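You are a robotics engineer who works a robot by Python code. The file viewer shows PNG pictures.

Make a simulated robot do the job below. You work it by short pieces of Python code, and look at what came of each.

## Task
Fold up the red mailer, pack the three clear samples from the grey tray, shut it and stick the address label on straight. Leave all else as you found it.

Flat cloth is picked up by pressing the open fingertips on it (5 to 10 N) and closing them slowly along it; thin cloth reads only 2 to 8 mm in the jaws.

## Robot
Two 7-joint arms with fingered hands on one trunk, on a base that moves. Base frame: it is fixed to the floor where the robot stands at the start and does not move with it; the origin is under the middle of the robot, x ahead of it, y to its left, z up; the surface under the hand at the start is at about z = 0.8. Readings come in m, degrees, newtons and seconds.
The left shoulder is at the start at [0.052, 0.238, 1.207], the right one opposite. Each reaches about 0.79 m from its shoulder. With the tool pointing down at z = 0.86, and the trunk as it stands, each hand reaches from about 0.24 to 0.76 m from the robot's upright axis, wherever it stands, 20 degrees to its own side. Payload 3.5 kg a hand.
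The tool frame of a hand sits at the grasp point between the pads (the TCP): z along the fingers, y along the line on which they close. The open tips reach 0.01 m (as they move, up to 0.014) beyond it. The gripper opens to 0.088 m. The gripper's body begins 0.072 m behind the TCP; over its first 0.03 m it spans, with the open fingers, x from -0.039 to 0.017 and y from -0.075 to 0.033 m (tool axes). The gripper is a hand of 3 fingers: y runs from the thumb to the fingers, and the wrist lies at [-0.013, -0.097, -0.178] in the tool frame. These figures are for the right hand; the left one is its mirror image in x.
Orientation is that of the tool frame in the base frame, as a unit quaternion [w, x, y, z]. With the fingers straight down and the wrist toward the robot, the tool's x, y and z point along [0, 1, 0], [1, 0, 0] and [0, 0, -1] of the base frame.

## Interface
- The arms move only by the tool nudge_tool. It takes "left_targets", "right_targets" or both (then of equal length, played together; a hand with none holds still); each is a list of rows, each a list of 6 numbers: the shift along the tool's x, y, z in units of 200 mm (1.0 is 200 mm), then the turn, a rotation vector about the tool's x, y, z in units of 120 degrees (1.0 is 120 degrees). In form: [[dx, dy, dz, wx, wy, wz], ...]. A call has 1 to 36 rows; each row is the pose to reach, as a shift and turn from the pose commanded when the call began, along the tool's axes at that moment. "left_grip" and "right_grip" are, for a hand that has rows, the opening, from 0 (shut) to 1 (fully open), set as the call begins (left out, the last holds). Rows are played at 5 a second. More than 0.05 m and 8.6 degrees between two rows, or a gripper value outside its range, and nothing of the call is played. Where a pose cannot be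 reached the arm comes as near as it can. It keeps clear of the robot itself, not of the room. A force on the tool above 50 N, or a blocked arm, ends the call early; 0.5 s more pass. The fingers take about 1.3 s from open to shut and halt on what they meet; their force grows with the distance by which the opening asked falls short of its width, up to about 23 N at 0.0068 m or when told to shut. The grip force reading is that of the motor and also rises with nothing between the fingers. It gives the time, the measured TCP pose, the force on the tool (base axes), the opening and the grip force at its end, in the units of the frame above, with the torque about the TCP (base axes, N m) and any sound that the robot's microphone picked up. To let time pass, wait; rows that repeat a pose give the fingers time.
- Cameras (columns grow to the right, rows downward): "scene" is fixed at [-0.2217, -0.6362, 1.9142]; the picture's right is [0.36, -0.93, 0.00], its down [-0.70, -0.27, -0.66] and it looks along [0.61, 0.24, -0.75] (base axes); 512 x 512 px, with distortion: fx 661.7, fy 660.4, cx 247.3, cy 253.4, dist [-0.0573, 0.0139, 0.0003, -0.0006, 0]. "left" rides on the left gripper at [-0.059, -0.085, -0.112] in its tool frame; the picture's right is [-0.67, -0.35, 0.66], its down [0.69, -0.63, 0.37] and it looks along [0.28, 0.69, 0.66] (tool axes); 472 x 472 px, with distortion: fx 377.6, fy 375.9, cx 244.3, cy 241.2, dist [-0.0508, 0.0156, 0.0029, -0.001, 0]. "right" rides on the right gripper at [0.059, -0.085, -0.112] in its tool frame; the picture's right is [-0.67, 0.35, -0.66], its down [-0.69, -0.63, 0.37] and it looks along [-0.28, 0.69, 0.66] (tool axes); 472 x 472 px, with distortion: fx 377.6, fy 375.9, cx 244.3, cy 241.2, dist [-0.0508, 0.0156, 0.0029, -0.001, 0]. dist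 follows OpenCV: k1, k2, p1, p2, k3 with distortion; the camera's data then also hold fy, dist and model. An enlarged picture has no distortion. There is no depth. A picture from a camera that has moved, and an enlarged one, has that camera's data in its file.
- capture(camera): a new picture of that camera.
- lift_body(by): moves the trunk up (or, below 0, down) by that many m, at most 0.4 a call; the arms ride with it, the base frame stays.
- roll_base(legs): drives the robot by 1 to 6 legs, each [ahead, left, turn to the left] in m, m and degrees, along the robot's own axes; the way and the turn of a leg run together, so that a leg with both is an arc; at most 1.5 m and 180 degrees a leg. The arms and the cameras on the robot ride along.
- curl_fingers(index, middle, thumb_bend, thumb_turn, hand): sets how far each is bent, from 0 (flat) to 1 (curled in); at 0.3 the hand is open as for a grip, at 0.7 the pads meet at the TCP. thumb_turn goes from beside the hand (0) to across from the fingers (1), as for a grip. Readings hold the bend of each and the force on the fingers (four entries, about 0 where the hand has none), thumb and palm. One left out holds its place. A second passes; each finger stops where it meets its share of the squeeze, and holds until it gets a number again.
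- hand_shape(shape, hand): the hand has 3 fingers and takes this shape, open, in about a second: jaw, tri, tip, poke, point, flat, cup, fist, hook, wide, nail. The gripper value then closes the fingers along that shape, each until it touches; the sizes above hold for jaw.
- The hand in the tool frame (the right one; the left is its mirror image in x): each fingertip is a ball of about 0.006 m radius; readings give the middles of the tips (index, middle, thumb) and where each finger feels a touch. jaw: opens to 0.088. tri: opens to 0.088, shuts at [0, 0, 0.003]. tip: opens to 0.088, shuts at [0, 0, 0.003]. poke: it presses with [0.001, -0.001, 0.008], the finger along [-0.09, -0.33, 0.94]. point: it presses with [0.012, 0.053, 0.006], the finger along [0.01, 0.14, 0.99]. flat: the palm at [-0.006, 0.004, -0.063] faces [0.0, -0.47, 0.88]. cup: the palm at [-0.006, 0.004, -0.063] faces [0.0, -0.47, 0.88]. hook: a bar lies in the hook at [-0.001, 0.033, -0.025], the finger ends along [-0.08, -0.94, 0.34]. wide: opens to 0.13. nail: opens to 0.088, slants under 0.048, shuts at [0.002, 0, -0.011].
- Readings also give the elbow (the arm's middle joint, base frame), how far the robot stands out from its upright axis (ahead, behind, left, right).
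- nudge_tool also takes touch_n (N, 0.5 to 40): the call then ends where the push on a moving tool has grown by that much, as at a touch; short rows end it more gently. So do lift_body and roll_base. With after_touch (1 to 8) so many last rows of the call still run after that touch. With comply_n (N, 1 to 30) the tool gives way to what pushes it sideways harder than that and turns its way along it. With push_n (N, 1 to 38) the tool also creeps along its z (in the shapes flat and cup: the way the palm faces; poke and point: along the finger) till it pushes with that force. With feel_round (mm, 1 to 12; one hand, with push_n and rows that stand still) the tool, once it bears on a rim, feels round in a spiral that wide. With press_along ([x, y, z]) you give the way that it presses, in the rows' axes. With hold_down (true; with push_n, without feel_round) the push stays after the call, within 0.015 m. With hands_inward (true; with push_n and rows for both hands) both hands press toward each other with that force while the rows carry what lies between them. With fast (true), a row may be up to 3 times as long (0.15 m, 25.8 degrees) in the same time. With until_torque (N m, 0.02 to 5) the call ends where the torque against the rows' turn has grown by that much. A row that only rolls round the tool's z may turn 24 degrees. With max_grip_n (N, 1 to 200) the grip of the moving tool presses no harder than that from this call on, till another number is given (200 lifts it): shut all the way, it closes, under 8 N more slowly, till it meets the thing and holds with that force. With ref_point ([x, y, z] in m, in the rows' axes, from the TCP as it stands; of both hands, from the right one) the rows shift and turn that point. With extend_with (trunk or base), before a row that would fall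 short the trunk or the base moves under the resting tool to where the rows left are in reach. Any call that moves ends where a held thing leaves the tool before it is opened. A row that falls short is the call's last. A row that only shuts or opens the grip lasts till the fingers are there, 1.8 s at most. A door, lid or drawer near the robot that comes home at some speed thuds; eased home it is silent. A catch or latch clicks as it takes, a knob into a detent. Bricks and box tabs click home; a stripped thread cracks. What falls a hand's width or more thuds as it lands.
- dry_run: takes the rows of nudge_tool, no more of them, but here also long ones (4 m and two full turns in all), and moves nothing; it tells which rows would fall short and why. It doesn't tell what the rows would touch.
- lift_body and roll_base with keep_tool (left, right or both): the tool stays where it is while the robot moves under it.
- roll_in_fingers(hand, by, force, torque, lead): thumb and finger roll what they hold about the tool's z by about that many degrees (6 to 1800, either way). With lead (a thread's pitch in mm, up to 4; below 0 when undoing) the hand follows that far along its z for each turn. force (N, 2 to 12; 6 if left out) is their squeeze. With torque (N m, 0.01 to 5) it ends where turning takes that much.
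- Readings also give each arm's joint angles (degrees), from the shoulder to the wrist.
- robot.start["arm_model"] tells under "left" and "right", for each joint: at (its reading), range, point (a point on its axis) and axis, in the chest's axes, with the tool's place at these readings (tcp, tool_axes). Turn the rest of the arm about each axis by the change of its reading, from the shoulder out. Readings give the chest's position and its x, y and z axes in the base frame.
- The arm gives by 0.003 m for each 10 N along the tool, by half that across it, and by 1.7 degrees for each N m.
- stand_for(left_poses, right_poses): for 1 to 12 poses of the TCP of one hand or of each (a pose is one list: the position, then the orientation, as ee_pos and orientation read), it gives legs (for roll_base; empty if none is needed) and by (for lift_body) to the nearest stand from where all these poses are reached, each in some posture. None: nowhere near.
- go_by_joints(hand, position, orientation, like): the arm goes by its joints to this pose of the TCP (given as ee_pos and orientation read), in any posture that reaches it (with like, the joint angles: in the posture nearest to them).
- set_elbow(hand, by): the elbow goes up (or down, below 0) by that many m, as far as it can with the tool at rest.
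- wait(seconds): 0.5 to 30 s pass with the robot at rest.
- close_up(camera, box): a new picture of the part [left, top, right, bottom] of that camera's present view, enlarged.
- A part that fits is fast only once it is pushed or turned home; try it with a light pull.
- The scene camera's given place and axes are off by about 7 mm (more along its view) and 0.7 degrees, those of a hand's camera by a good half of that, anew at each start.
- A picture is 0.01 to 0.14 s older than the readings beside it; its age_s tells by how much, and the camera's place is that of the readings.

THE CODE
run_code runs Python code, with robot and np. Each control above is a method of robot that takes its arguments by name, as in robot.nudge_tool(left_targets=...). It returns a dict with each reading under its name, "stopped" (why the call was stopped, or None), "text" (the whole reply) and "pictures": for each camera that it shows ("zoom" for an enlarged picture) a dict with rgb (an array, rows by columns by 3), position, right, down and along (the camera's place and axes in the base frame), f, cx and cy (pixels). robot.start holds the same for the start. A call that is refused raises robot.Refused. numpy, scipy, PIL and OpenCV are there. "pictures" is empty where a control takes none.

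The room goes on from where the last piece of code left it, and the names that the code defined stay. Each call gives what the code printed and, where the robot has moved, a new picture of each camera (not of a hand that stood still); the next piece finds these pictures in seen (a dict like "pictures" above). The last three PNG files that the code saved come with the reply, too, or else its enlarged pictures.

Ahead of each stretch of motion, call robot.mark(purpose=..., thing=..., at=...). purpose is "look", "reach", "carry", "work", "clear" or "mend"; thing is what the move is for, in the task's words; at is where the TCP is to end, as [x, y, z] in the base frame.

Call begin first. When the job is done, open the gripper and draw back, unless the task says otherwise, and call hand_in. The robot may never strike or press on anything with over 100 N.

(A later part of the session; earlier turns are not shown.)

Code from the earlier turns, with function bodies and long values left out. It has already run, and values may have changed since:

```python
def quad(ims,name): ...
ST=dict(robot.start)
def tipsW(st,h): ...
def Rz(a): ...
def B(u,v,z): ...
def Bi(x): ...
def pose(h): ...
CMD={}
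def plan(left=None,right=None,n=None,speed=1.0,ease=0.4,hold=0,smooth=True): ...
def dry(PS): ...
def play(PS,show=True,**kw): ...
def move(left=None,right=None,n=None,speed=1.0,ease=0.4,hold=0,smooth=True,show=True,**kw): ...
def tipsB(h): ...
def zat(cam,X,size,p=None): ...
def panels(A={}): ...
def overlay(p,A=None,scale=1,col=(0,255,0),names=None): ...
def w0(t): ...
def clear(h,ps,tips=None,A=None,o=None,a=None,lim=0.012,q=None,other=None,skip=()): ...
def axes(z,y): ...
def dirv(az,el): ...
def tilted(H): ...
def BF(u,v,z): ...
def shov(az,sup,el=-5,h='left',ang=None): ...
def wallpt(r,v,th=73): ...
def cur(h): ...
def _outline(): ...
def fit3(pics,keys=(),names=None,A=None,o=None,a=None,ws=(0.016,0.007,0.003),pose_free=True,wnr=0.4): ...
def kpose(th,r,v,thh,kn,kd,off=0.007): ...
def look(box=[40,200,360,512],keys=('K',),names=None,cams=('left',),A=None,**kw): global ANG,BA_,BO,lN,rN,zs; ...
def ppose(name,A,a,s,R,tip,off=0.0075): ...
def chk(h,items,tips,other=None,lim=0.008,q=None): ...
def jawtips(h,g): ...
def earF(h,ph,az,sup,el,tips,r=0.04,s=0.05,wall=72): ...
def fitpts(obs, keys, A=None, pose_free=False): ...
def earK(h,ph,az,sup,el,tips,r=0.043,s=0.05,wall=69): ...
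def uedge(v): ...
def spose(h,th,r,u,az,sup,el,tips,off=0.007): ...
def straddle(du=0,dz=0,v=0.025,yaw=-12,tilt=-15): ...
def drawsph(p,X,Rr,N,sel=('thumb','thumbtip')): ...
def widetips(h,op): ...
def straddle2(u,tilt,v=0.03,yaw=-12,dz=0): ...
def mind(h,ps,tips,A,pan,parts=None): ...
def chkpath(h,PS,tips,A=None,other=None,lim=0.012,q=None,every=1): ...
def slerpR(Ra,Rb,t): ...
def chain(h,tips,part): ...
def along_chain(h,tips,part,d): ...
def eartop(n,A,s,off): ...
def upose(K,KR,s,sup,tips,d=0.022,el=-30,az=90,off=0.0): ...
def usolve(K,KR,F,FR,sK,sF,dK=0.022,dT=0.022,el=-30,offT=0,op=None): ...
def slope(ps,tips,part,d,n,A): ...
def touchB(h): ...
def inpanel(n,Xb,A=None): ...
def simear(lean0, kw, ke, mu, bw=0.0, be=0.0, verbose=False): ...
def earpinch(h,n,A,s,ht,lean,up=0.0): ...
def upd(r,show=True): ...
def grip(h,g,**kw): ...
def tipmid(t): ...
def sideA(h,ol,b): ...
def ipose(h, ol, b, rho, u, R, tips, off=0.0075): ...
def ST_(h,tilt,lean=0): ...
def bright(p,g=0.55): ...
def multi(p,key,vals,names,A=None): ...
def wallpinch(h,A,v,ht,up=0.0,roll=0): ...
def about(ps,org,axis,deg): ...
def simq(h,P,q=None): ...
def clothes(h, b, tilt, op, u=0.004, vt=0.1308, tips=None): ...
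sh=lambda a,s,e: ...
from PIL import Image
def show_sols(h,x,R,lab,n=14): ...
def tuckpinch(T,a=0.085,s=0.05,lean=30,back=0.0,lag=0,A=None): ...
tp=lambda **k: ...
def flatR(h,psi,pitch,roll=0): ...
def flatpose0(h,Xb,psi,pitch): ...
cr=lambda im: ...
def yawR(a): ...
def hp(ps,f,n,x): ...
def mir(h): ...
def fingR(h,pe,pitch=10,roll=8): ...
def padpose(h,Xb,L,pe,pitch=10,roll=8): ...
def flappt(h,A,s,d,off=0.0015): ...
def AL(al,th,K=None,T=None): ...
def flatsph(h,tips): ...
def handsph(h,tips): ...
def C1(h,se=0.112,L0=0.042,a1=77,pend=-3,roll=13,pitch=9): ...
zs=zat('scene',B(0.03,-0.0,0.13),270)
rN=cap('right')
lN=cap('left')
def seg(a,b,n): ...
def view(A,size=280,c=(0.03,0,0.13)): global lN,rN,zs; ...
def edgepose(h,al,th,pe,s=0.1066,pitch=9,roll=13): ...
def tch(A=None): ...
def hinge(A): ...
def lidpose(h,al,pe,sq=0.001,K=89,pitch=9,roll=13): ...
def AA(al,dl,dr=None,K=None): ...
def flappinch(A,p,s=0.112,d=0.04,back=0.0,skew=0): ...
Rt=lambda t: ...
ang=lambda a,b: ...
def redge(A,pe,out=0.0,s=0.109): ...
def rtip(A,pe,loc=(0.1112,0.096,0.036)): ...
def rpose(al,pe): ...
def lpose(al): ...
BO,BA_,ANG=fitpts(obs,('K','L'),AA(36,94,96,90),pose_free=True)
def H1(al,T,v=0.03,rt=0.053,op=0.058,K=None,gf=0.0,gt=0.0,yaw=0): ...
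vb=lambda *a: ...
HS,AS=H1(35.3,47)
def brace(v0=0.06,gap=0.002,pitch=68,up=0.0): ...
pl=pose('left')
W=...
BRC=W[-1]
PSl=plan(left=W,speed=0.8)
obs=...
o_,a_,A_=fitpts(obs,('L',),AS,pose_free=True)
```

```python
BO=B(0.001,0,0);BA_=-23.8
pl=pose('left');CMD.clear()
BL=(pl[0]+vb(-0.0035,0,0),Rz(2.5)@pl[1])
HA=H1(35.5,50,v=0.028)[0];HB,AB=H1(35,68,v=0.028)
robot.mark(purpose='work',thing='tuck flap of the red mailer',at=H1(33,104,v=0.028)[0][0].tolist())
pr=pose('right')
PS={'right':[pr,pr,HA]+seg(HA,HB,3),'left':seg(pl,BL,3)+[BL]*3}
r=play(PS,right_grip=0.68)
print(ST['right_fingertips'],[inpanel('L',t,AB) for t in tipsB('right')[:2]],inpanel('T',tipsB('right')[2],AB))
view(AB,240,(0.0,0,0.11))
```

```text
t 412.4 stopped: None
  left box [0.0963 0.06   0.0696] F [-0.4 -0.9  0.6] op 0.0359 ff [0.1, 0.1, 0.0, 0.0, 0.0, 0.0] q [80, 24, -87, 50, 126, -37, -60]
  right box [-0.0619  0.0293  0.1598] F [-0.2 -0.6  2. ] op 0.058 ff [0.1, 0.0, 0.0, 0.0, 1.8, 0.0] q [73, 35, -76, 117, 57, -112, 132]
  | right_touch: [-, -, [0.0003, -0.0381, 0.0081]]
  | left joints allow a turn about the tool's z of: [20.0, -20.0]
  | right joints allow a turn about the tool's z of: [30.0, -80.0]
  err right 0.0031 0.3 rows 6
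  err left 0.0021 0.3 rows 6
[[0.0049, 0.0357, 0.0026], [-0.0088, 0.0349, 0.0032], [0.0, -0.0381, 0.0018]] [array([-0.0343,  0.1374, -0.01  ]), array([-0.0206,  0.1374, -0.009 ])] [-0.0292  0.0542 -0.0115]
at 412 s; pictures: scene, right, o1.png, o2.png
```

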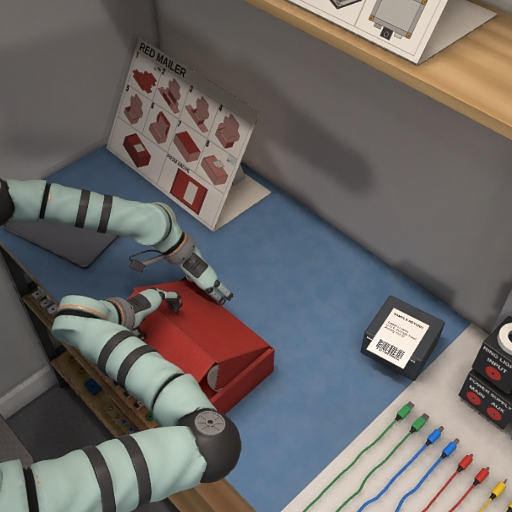

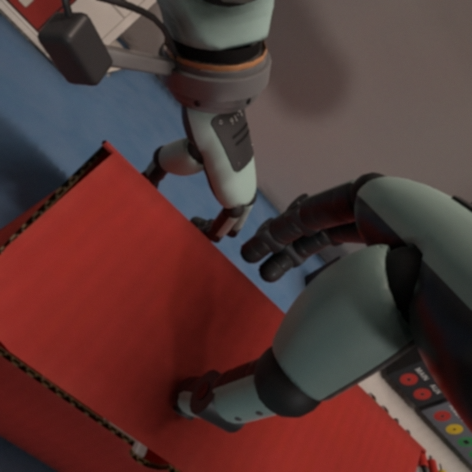

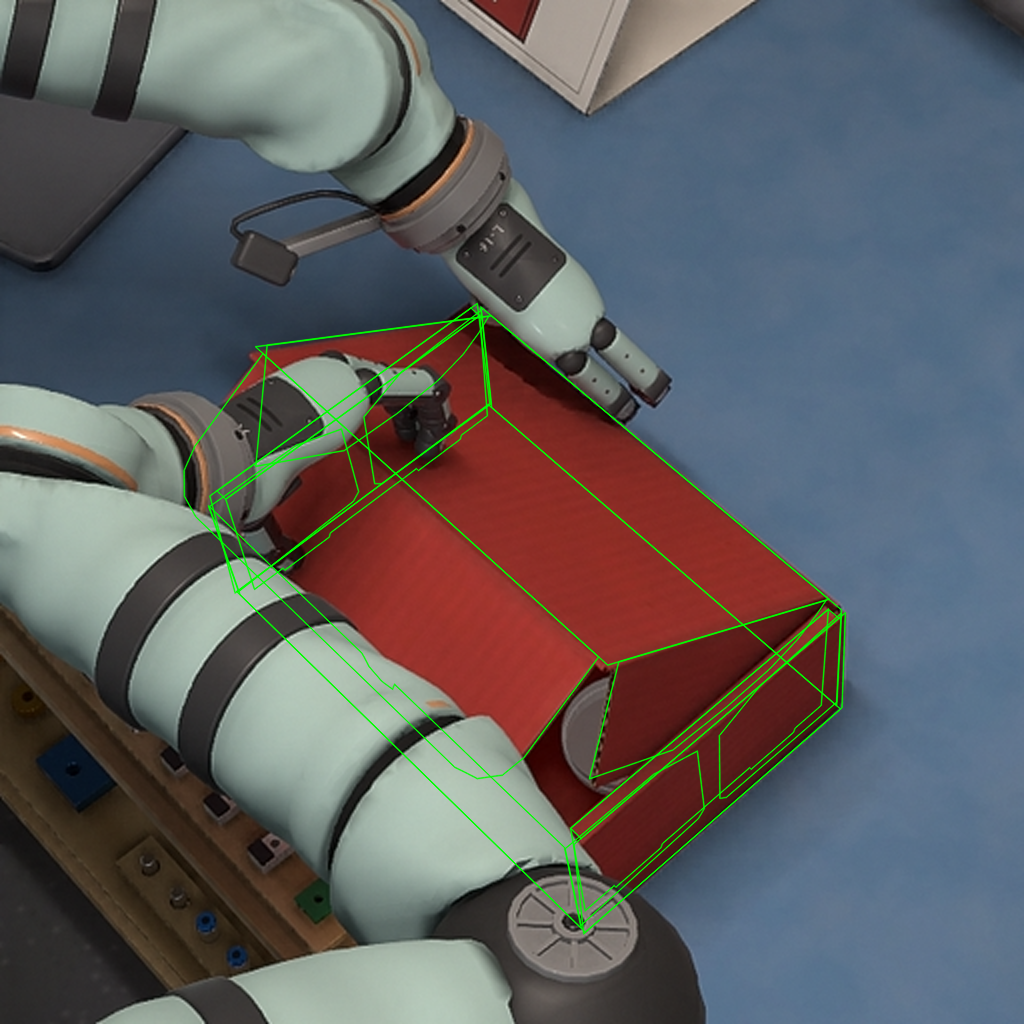

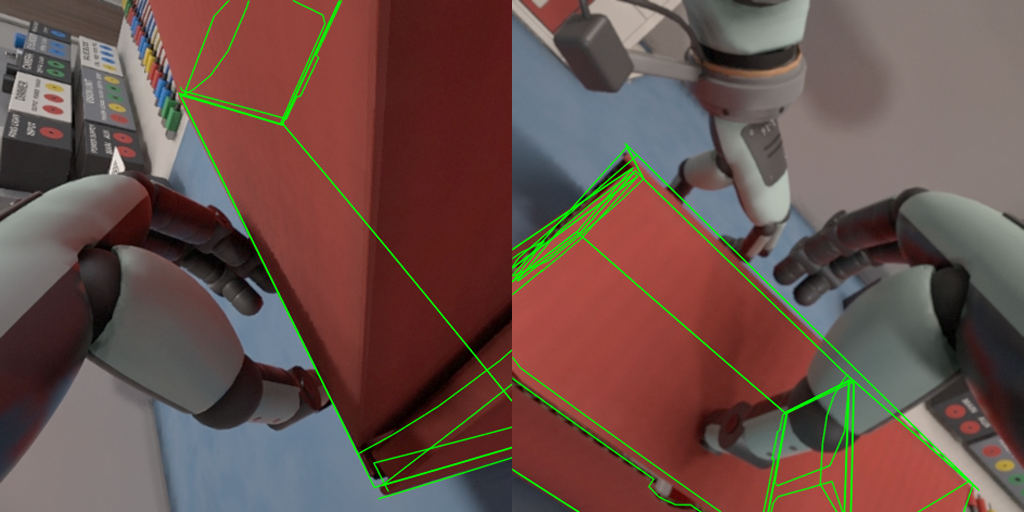

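```python
WP=[H1(al,T,v=0.028,gf=0.001,op=0.06)[0] for al,T in((34.3,80),(34,95),(33.5,108))]
r=move(right=WP,n=5,ease=0.5)
AC={**AL(33.5,91),'T':103}
print(ST['right_fingertips'],[inpanel('L',t,AC) for t in tipsB('right')[:2]],inpanel('T',tipsB('right')[2],AC),touchB('left'))
view(AC,240,(0.0,0,0.11))
```

```text
t 413.9 stopped: None
  left box [0.0963 0.0596 0.0699] F [2.5 0.3 0.9] op 0.0363 ff [2.5, 0.0, 0.0, 0.2, 0.0, 0.0] q [80, 24, -87, 50, 126, -37, -60]
  right box [-0.0385  0.0285  0.1349] F [-3.8  0.5  1.9] op 0.0594 ff [0.0, 0.0, 0.1, 0.0, 4.1, 0.0] q [70, 34, -83, 113, 40, -108, 134]
  | left_touch: [[-0.0112, 0.0307, -0.0133], -, -]
  | right_touch: [-, -, [-0.0004, -0.0352, 0.0046]]
  | right joints allow a turn about the tool's z of: [70.0, -190.0]
  err right 0.0021 0.5 rows 5
[[0.0049, 0.0357, 0.0026], [-0.0088, 0.0349, 0.0032], [0.0, -0.0381, 0.0018]] [array([-0.0334,  0.1084, -0.0098]), array([-0.0197,  0.1083, -0.0087])] [-0.0285  0.0527 -0.0055] [array([0.0823, 0.0283, 0.0782]), None, None]
at 414 s; pictures: scene, right, o1.png, o2.png
```

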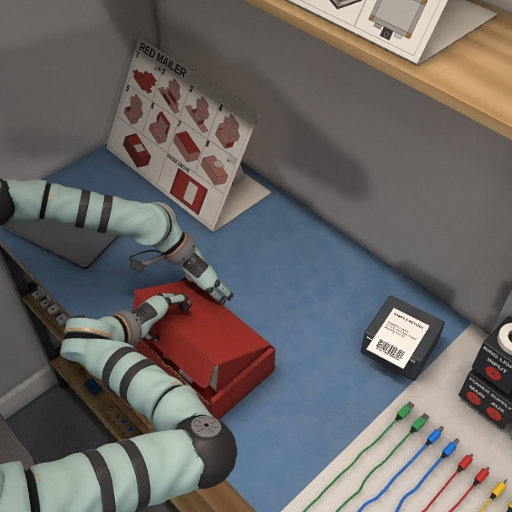

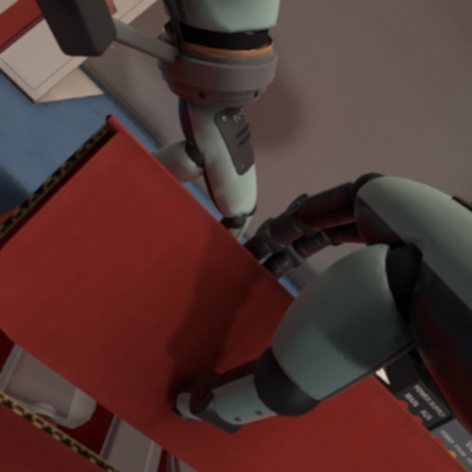

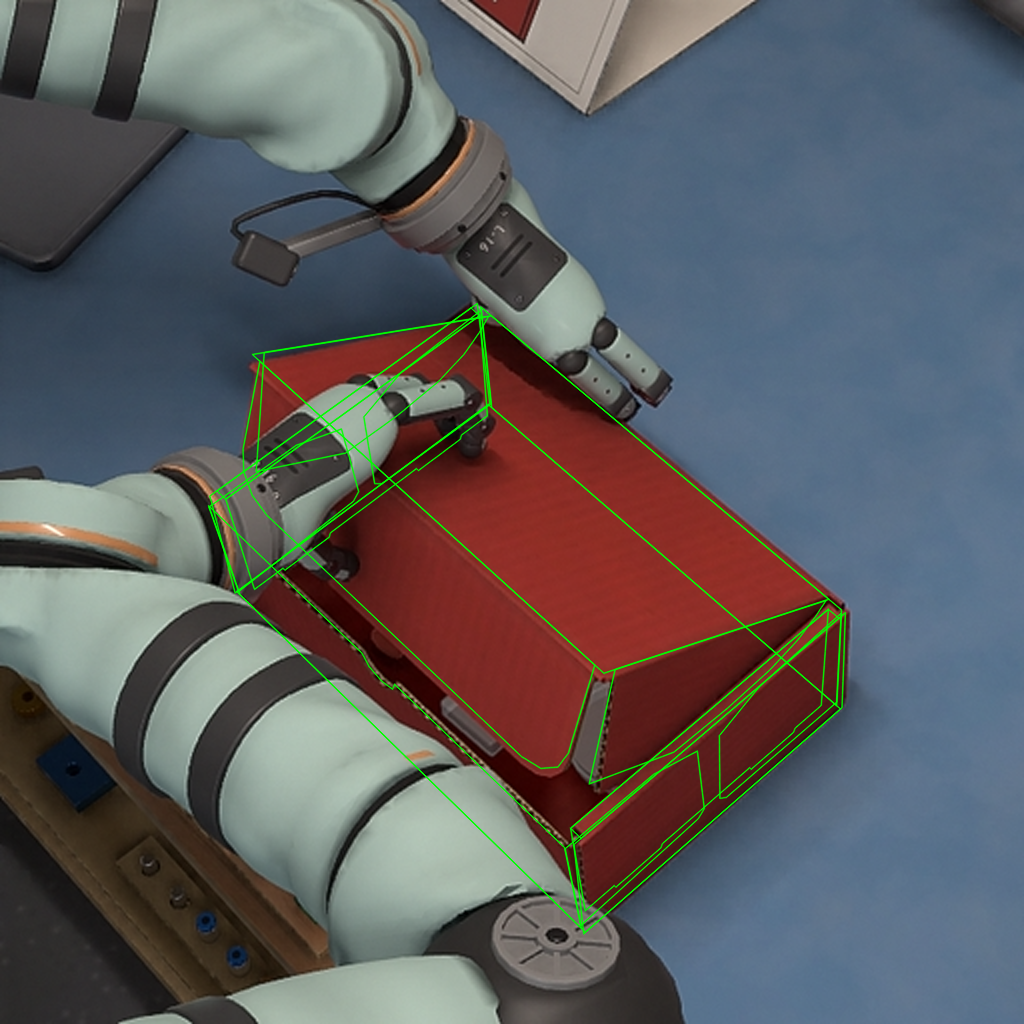

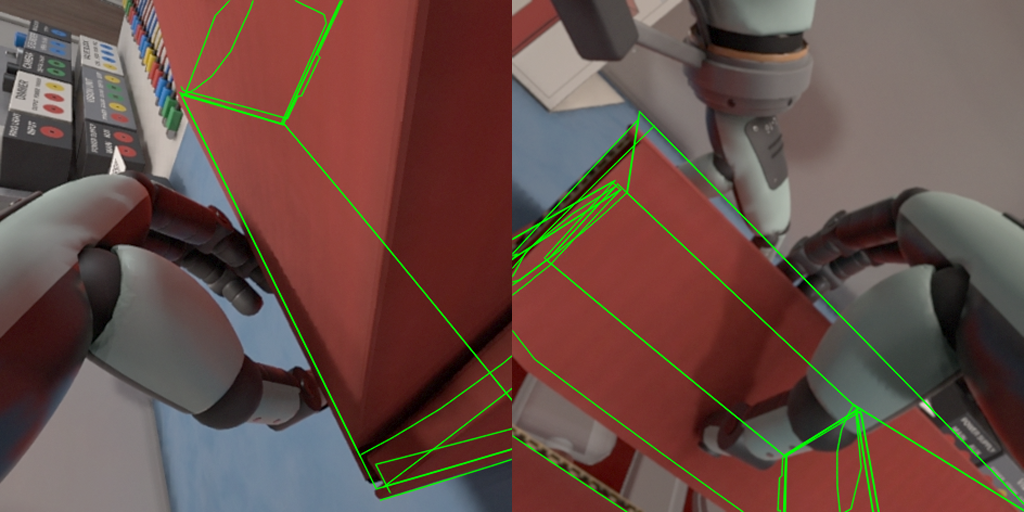

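```python
z2=zat('scene',B(-0.06,-0.08,0.1),80)
obs=[(zs,'L',(-0.1128,0.1545),(252/2,367/2)),(zs,'L',(0.1128,0.1545),(604/2,679/2)),(zs,'OR',(-0.08,0),(843/2,706/2)),(zs,'OR',(-0.08,0.079),(847/2,611/2)),(zs,'OR',(0.08,0.079),(579/2,840/2)),
 (zs,'T',(0.0855,0.072),(543/2,773/2)),(lN,'OL',(0.08,0.079),(349,457)),(lN,'L',(0.1128,0),(167,88)),(rN,'L',(-0.1128,0.1545),(110,119))]
BO,BA_,ANG=fitpts(obs,('L','T'),{**AC,'K':89},pose_free=True);al=180-ANG['K']-ANG['L'];print('alpha',al)
print(inpanel('T',tipsB('right')[2]),[inpanel('L',t) for t in tipsB('right')[:2]])
def tuckpass(A):
    panels(A);FT,FF,FL_=panels.FR['T'],panels.FR['F'],panels.FR['L'];tip=FT[1]+FT[0]@np.array([0,0.072,-0.0015]);rim=FF[1]+FF[0]@np.array([0,0.077,0.0015])
    print('tip',tip.round(4),'rim',rim.round(4),'radial margin',round(np.linalg.norm(rim-FL_[1])-np.linalg.norm(tip-FL_[1]),4))
tuckpass(ANG)
quad([multi(z2,'F',(84,87,90),['F']),overlay(z2,names=['T','L']),multi(bright(rN,0.7),'F',(84,87,90),['F']),overlay(bright(rN,0.7),names=['T','L'])],'o2.png')
```

```text
{'L': 59.6, 'T': 106.6} res mm [-0.8  0.3  0.3  2.3  1.   0.5  0.8  0.5  0.3  2.5 -3.4 -5.2 -0.  -1.1
  0.3  2.9 -0.2  0.7] [ 0.0002 -0.0021  0.    ] -23.34
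alpha 31.44698675510844
[-0.0312  0.0467 -0.0092] [array([-0.0355,  0.1082, -0.0136]), array([-0.0218,  0.1081, -0.0124])]
tip [-0.0714  0.      0.0909] rim [-0.0815  0.      0.078 ] radial margin 0.0098
at 414 s; pictures: o2.png
```

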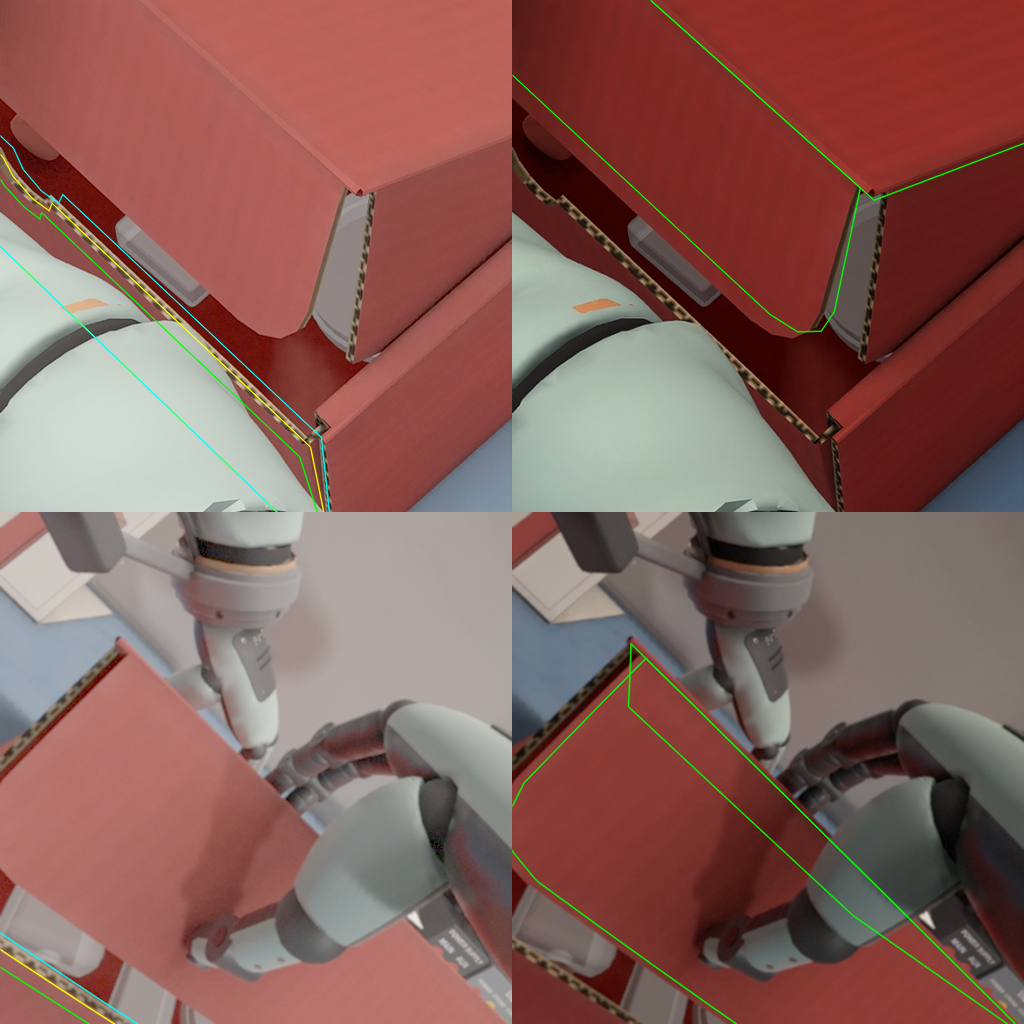

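```python
pr=pose('right');offR=cur('right')[0]-pr[0];print(offR)
TR=np.array(ST['right_fingertips']);VAX=Rz(BA_)@np.array([0,1.,0]);Hh=B(*hinge(ANG)[1]);al0=180-ANG['K']-ANG['L']
pit=lambda R:np.degrees(np.arctan2(-(Rz(BA_).T@R)[2,2],(Rz(BA_).T@R)[0,2]))
S1=about(pr,pr[0]+pr[1]@TR[2],VAX,4.5)
print('pitch',pit(pr[1]),pit(S1[1]),[inpanel('L',Bi(S1[0]+S1[1]@t)) for t in TR[:2]])
AT=lambda al,T:{**AL(al,91),'T':T}
items=[(d,about(S1,Hh,-VAX,d),AT(al0-d,105)) for d in(0,5,8,9,10)]
chk('right',items,TR,lim=0.012)
for d in(8,9): tuckpass(AT(al0-d,105))
```

```text
[ 0.00022485 -0.00061515 -0.00203495]
pitch 65.30597633747132 69.80597633747132 [array([-0.0355,  0.1035, -0.0101]), array([-0.0218,  0.1036, -0.009 ])]
0 [-0.037  0.031  0.132] [  71   35  -81  112   44 -105  131] 0.0 {'indextip-L': 3, 'middletip-L': 2, 'thumb-T': 9, 'thumbtip-T': 0}
5 [-0.041  0.031  0.122] [  68   34  -84  112   37 -107  134] 0.0 {'indextip-L': 3, 'middletip-L': 2, 'thumb-T': 9, 'thumbtip-T': 0}
8 [-0.043  0.031  0.115] [  67   33  -85  112   32 -108  136] 0.0 {'thumbtip-F': 12, 'indextip-L': 3, 'middletip-L': 2, 'thumb-T': 9, 'thumbtip-T': 0}
9 [-0.044  0.031  0.113] [  66   33  -85  112   30 -108  136] 0.0 {'thumbtip-F': 9, 'indextip-L': 3, 'middletip-L': 2, 'thumb-T': 9, 'thumbtip-T': 0}
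10 [-0.044  0.031  0.111] [  65   32  -85  112   28 -109  136] 0.0 {'thumbtip-F': 7, 'indextip-L': 3, 'middletip-L': 2, 'thumb-T': 9, 'thumbtip-T': 0}
tip [-0.0734  0.      0.07  ] rim [-0.0815  0.      0.078 ] radial margin 0.0078
tip [-0.0732  0.      0.0673] rim [-0.0815  0.      0.078 ] radial margin 0.0078
at 414 s; pictures: none, as the robot has not moved
```

```python
S1=about(pr,pr[0]+pr[1]@TR[2],VAX,6)
ad=lambda p:(p[0]+offR,p[1])
WP=[ad(about((pr[0]*0.4+S1[0]*0.6,slerpR(pr[1],S1[1],0.6)),Hh,-VAX,2)),ad(about(S1,Hh,-VAX,5)),ad(about(S1,Hh,-VAX,10))]
robot.mark(purpose='work',thing='lid of the red mailer, tuck flap going in',at=WP[-1][0].tolist())
r=move(right=WP,n=5,ease=0.3,touch_n=9)
AC=AT(al0-10,105);view(AC,240,(0.0,0,0.1));print(touchB('right'))
z2=zat('scene',B(-0.07,-0.06,0.09),80);Image.fromarray(z2['rgb']).save('t.png')
```

```text
t 415.6 stopped: None
  left box [0.0967 0.0611 0.07  ] F [ 2.7 -0.2  1.4] op 0.0371 ff [2.6, 0.0, 0.0, 0.0, 0.1, 0.0] q [80, 24, -87, 50, 126, -37, -60]
  right box [-0.0438  0.0312  0.1085] F [-3.8 -1.2  1.6] op 0.0591 ff [0.3, 0.3, 0.1, 0.0, 3.9, 0.0] q [68, 32, -87, 111, 31, -108, 138]
  | left_touch: [[-0.0112, 0.0309, -0.0124], -, -]
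  | right_touch: [-, [-0.0101, 0.0317, 0.0069], [0.0004, -0.0332, 0.0046]]
  | right joints allow a turn about the tool's z of: [70.0, -210.0]
  err right 0.0009 0.5 rows 5
[None, array([-0.0127,  0.021 ,  0.1176]), array([-0.0707,  0.0318,  0.0885])]
at 416 s; pictures: scene, right, o1.png, o2.png, t.png
```

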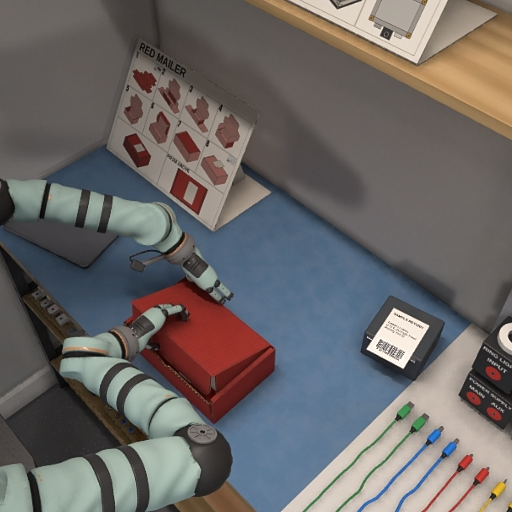

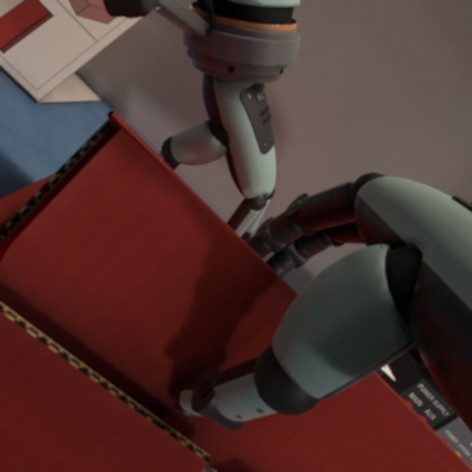

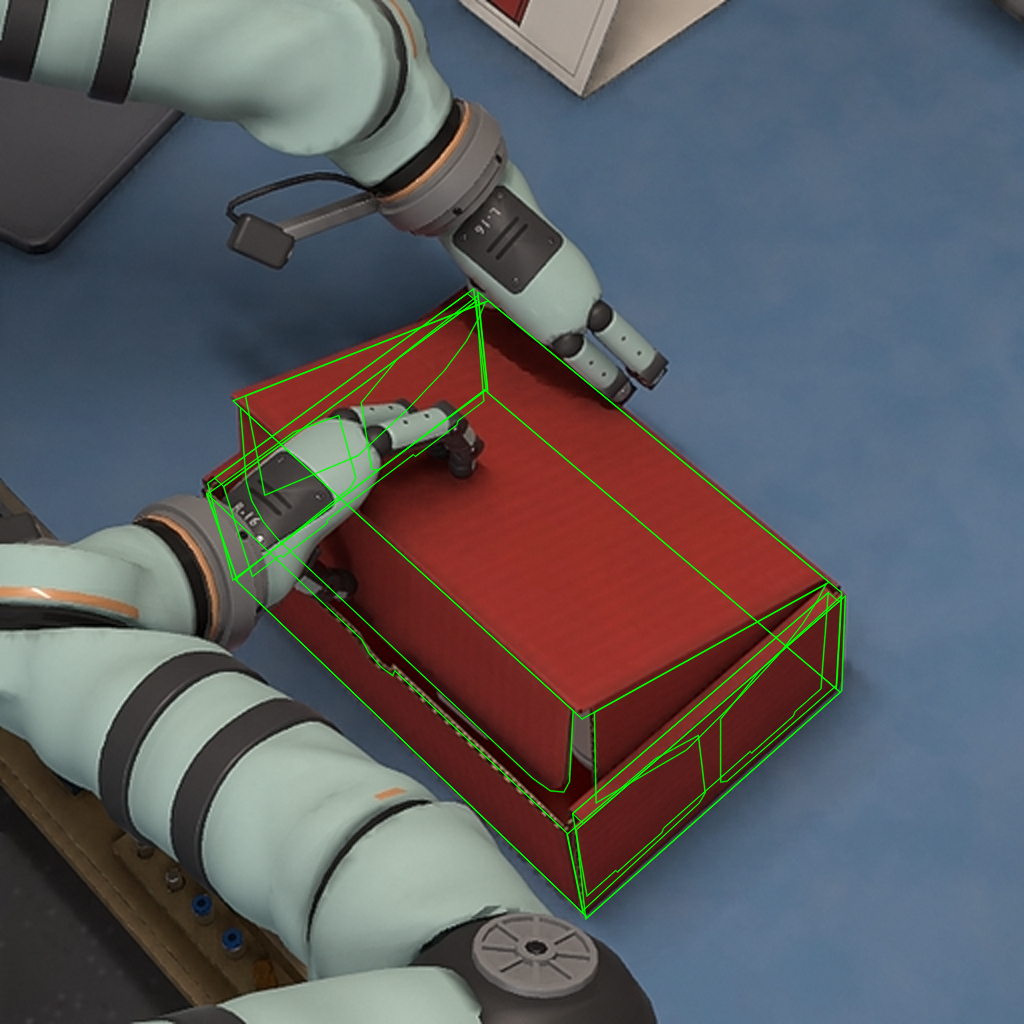

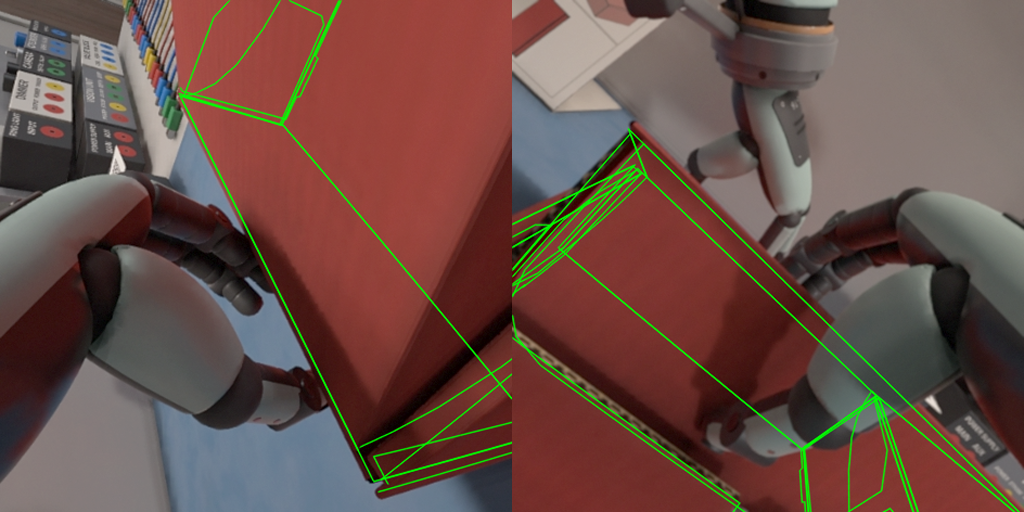

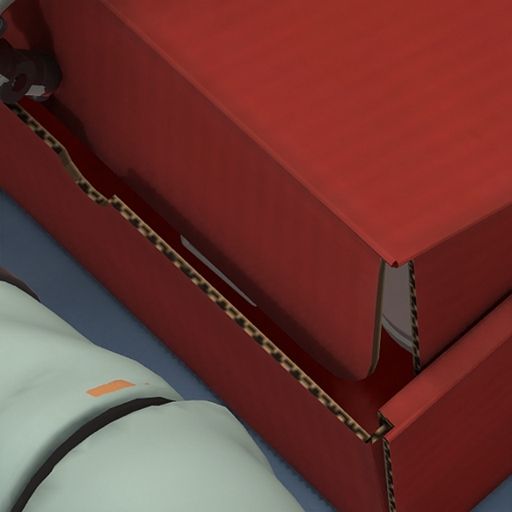

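```python
pr=pose('right');TR=np.array(ST['right_fingertips']);TM=TR[:2].mean(0);Xf=pr[0]+pr[1]@TM
al1=21.8;ANG.update(L=180-ANG['K']-al1,T=105);print(inpanel('L',Bi(Xf)),pit(pr[1]))
def closing(al,pitch,off=0.0):
    X=about((Xf,pr[1]),Hh,-VAX,al1-al)[0];R=about(pr,Xf,VAX,pitch-pit(pr[1]))[1];return (X-R@TM-[0,0,off],R)
SEQ=((20.5,70,98),(17,78,95),(12,84,92),(7,89,89),(3,91,88))
chk('right',[((al,p_),closing(al,p_),AT(al,T)) for al,p_,T in SEQ+((0,92,87),(-2,92,87))],TR,lim=0.012,other=('left',pose('left'),None))
PS=plan(right=[closing(al,p_,0.0015) for al,p_,T in SEQ],n=7,ease=0.4);rr=dry(PS)
```

```text
[-0.0285  0.1013 -0.0068] 61.23712805913215
(20.5, 70) [-0.047  0.031  0.112] [  69   34  -83  112   41 -104  132] 0.0 {'indextip-L': 0, 'middletip-L': 0, 'thumb-T': 9, 'thumbtip-T': 2}
(17, 78) [-0.05   0.031  0.111] [  71   35  -81  110   51 -101  127] 0.0 {'indextip-L': 0, 'middletip-L': 0, 'thumbtip-T': 7}
(12, 84) [-0.053  0.031  0.106] [ 72  35 -79 108  57 -99 124] 0.0 {'indextip-L': 0, 'middletip-L': 0, 'thumbtip-T': 10}
(7, 89) [-0.055  0.031  0.101] [ 72  35 -78 106  62 -97 120] 0.0 {'indextip-L': 0, 'middletip-L': 0}
(3, 91) [-0.056  0.031  0.095] [ 72  35 -78 105  64 -96 119] 0.0 {'indextip-L': 0, 'middletip-L': 0}
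(0, 92) [-0.057  0.031  0.09 ] [ 72  34 -78 104  64 -95 118] 0.0 {'thumbtip-F': 9, 'indextip-L': 0, 'middletip-L': 0}
(-2, 92) [-0.057  0.031  0.087] [ 71  34 -78 103  64 -95 118] 0.0 {'thumbtip-F': 7, 'indextip-L': 0, 'middletip-L': 0}
dry: every row is in reach
right fingertips at the last pose, as now bent (base frame): [[0.388, -0.23, 0.891], [0.382, -0.244, 0.891], [0.319, -0.205, 0.893]]
at 416 s; pictures: scene
```

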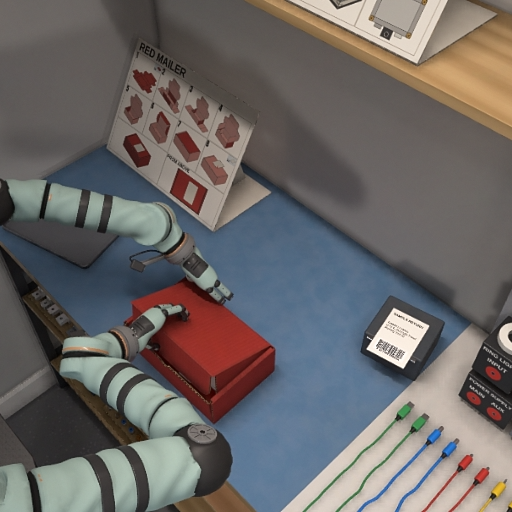

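```python
robot.mark(purpose='work',thing='lid of the red mailer, pressed shut',at=closing(0,92)[0].tolist())
r=play(PS);print(touchB('right'),r.get('heard'))
AC=AT(3,88);view(AC,220,(0.0,0,0.07))
```

```text
t 417.5 stopped: None
  left box [0.0964 0.061  0.0697] F [0.3 0.  0.2] op 0.0368 ff [0.3, 0.0, 0.1, 0.0, 0.0, 0.0] q [80, 25, -87, 50, 125, -37, -60]
  right box [-0.0561  0.0313  0.0949] F [ 1.3 -0.1  3.8] op 0.0606 ff [0.0, 3.6, 0.0, 0.1, 0.1, 0.0] q [74, 34, -80, 105, 64, -95, 121]
  | right_touch: [-, [-0.0104, 0.0363, 0.0101], -]
  | right joints allow a turn about the tool's z of: [40.0, -60.0]
  err right 0.0016 0.8 rows 7
[None, array([-0.0199,  0.021 ,  0.0845]), None] None
at 417 s; pictures: scene, right, o1.png, o2.png
```

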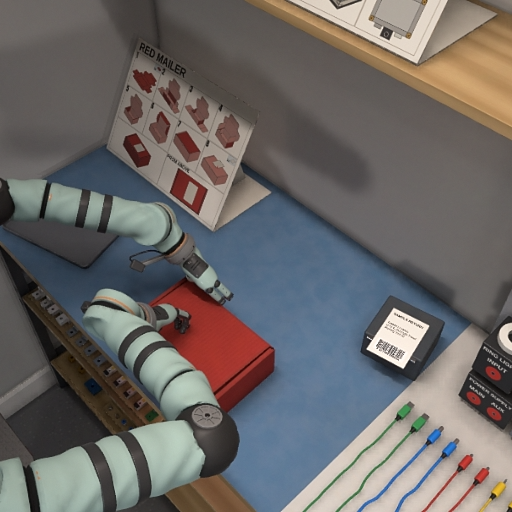

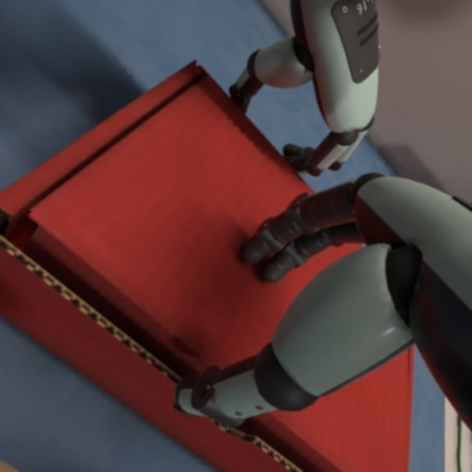

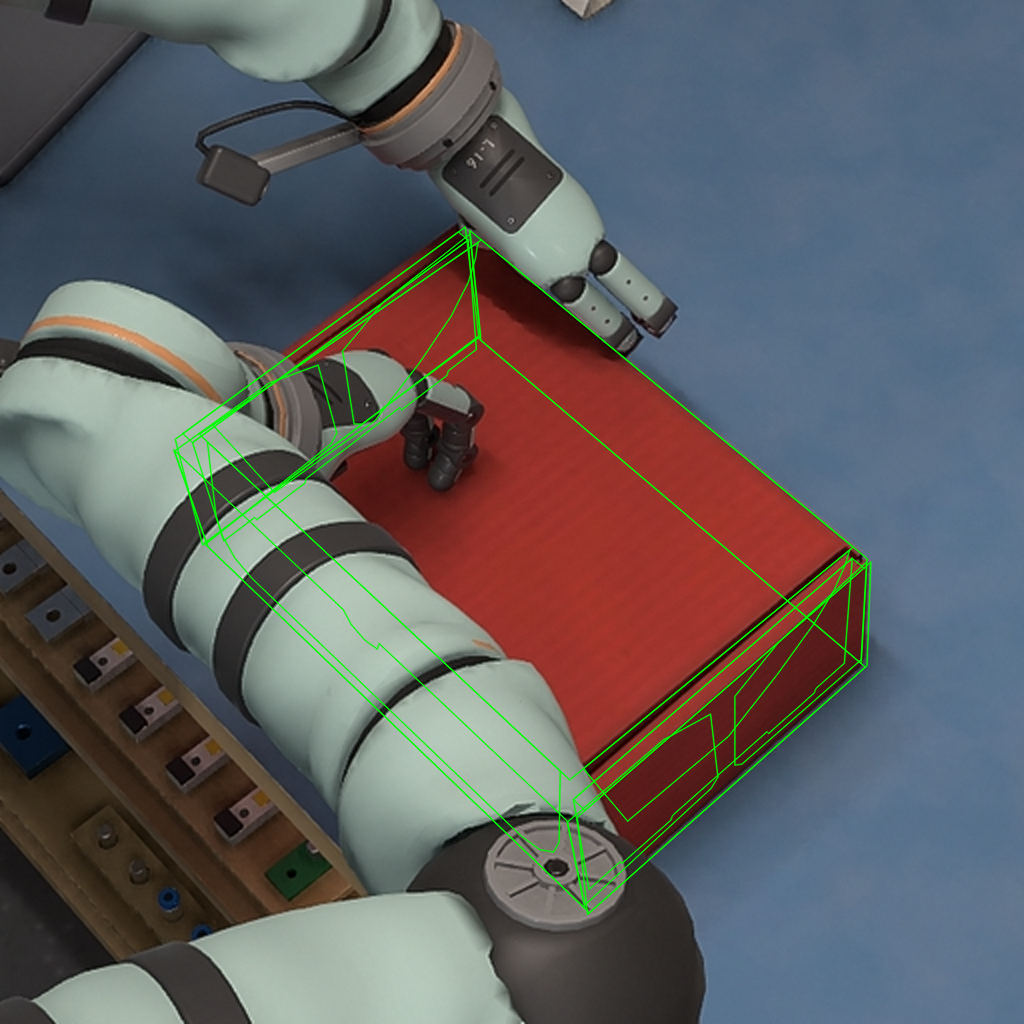

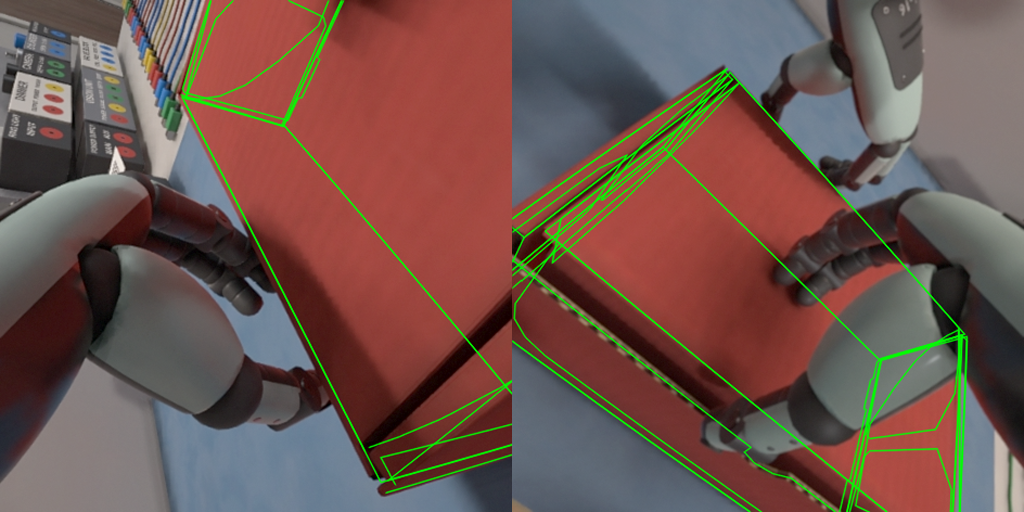

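```python
c=cur('right')
r=play({'right':[(c[0]-[0,0,0.003*k],c[1]) for k in(1,2,3)]},touch_n=5);print(touchB('right'),r.get('heard'))
AC=AT(0,88);view(AC,220,(0.0,0,0.07))
```

```text
t 418.9 stopped: stopped in row 3 (right hand): the force on the tool changed by as much as was asked; the commanded pose now lies on the row's line, as far along as the tool got
  left box [0.0963 0.0609 0.0698] F [ 0.1 -1.2  0.2] op 0.0369 ff [0.2, 0.1, 0.0, 0.0, 0.1, 0.0] q [80, 25, -87, 50, 125, -37, -60]
  right box [-0.0573  0.034   0.0871] F [-0.2  0.2  3.4] op 0.0601 ff [0.0, 3.2, 0.0, 0.0, 0.0, 0.0] q [73, 34, -80, 104, 62, -95, 121]
  | right_touch: [-, [-0.0103, 0.0337, 0.0104], -]
  | right joints allow a turn about the tool's z of: [40.0, -60.0]
  | stopped in row 3 (right hand): the force on the tool changed by as much as was asked; the commanded pose now lies on the row's line, as far along as the tool got
  err right 0.0041 0.8 rows 3
[None, array([-0.0236,  0.0237,  0.0765]), None] None
at 419 s; pictures: scene, right, o1.png, o2.png
```

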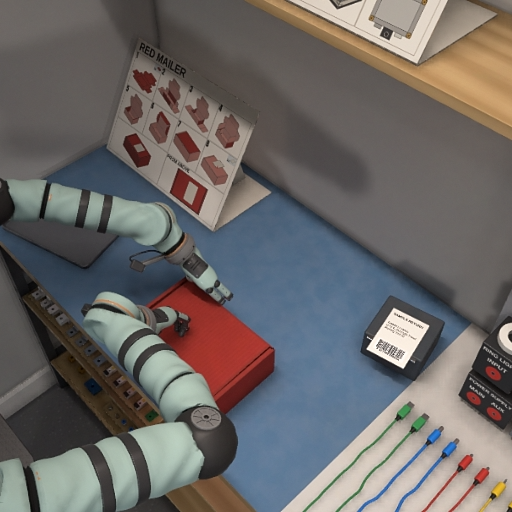

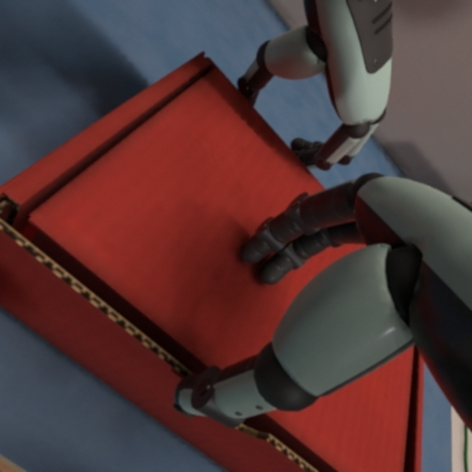

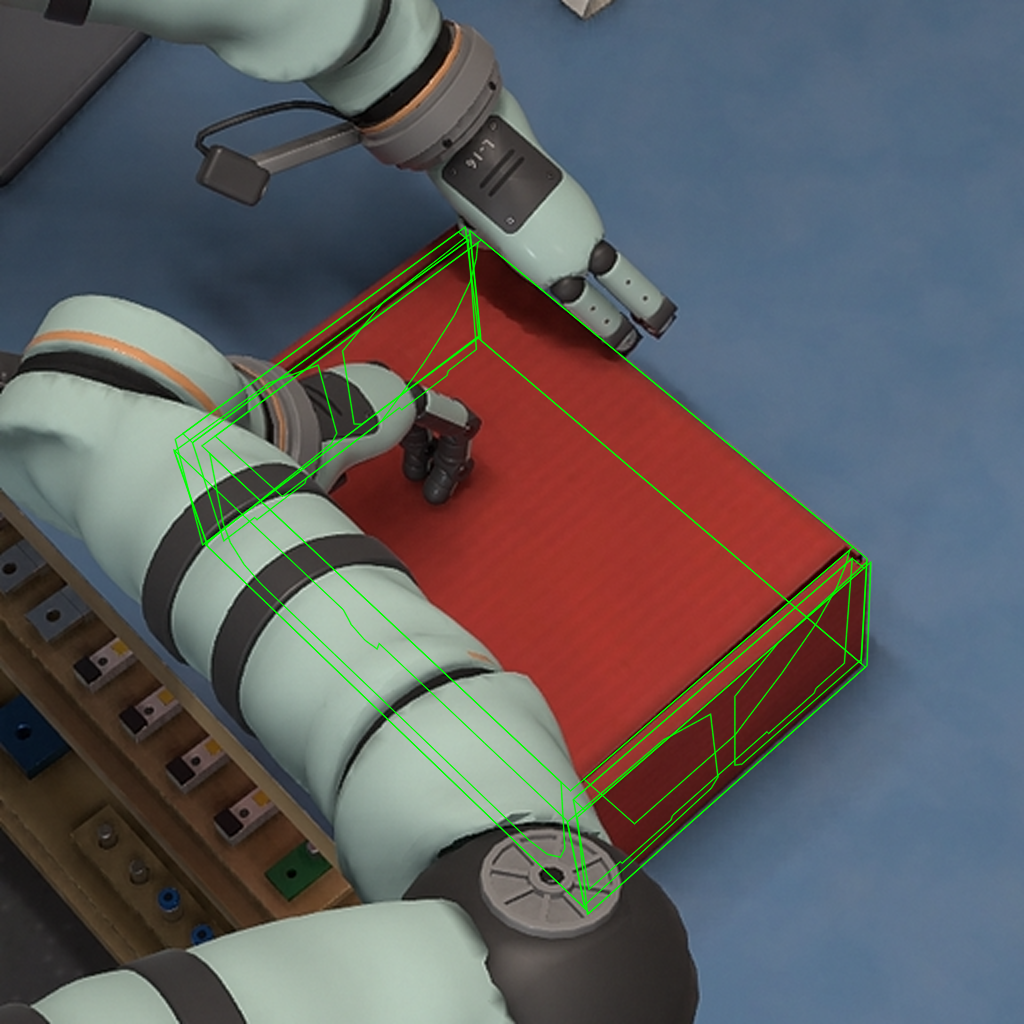

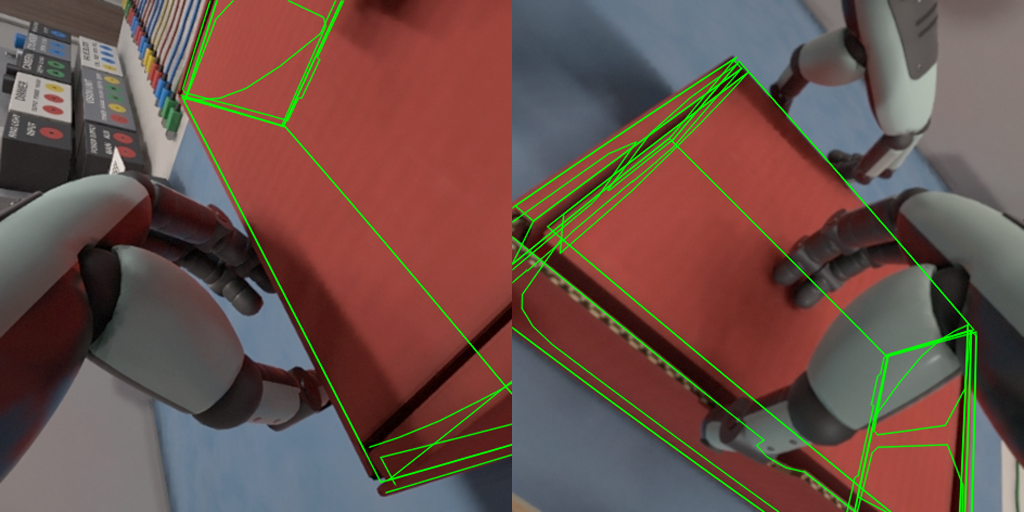

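```python
c=pose('right');CMD.pop('right',None)
robot.mark(purpose='clear',thing='lid of the red mailer',at=(c[0]+[0,0,0.025]).tolist())
r=play({'right':[(c[0]+[0,0,z],c[1]) for z in(0.004,0.012,0.025)]});print(touchB('right'))
view(AT(0,88),220,(0.0,0,0.07));quad([multi(rN,'L',[180-ANG['K']-a for a in(-2,1,4)],['L'],AT(0,88)),bright(lN,0.7)],'o2.png')
```

```text
t 420.3 stopped: None
  left box [0.0965 0.061  0.0697] F [-0.5  1.1  0.2] op 0.0369 ff [0.1, 0.1, 0.0, 0.1, 0.0, 0.0] q [80, 25, -87, 50, 125, -37, -60]
  right box [-0.0553  0.0334  0.1115] F [0.3 0.3 0.2] op 0.0608 ff [0.0, 0.0, 0.0, 0.0, 0.0, 0.0] q [75, 35, -79, 106, 67, -98, 121]
  | right joints allow a turn about the tool's z of: [40.0, -190.0]
  err right 0.0021 0.4 rows 3
[None, None, None]
at 420 s; pictures: scene, right, o1.png, o2.png
```

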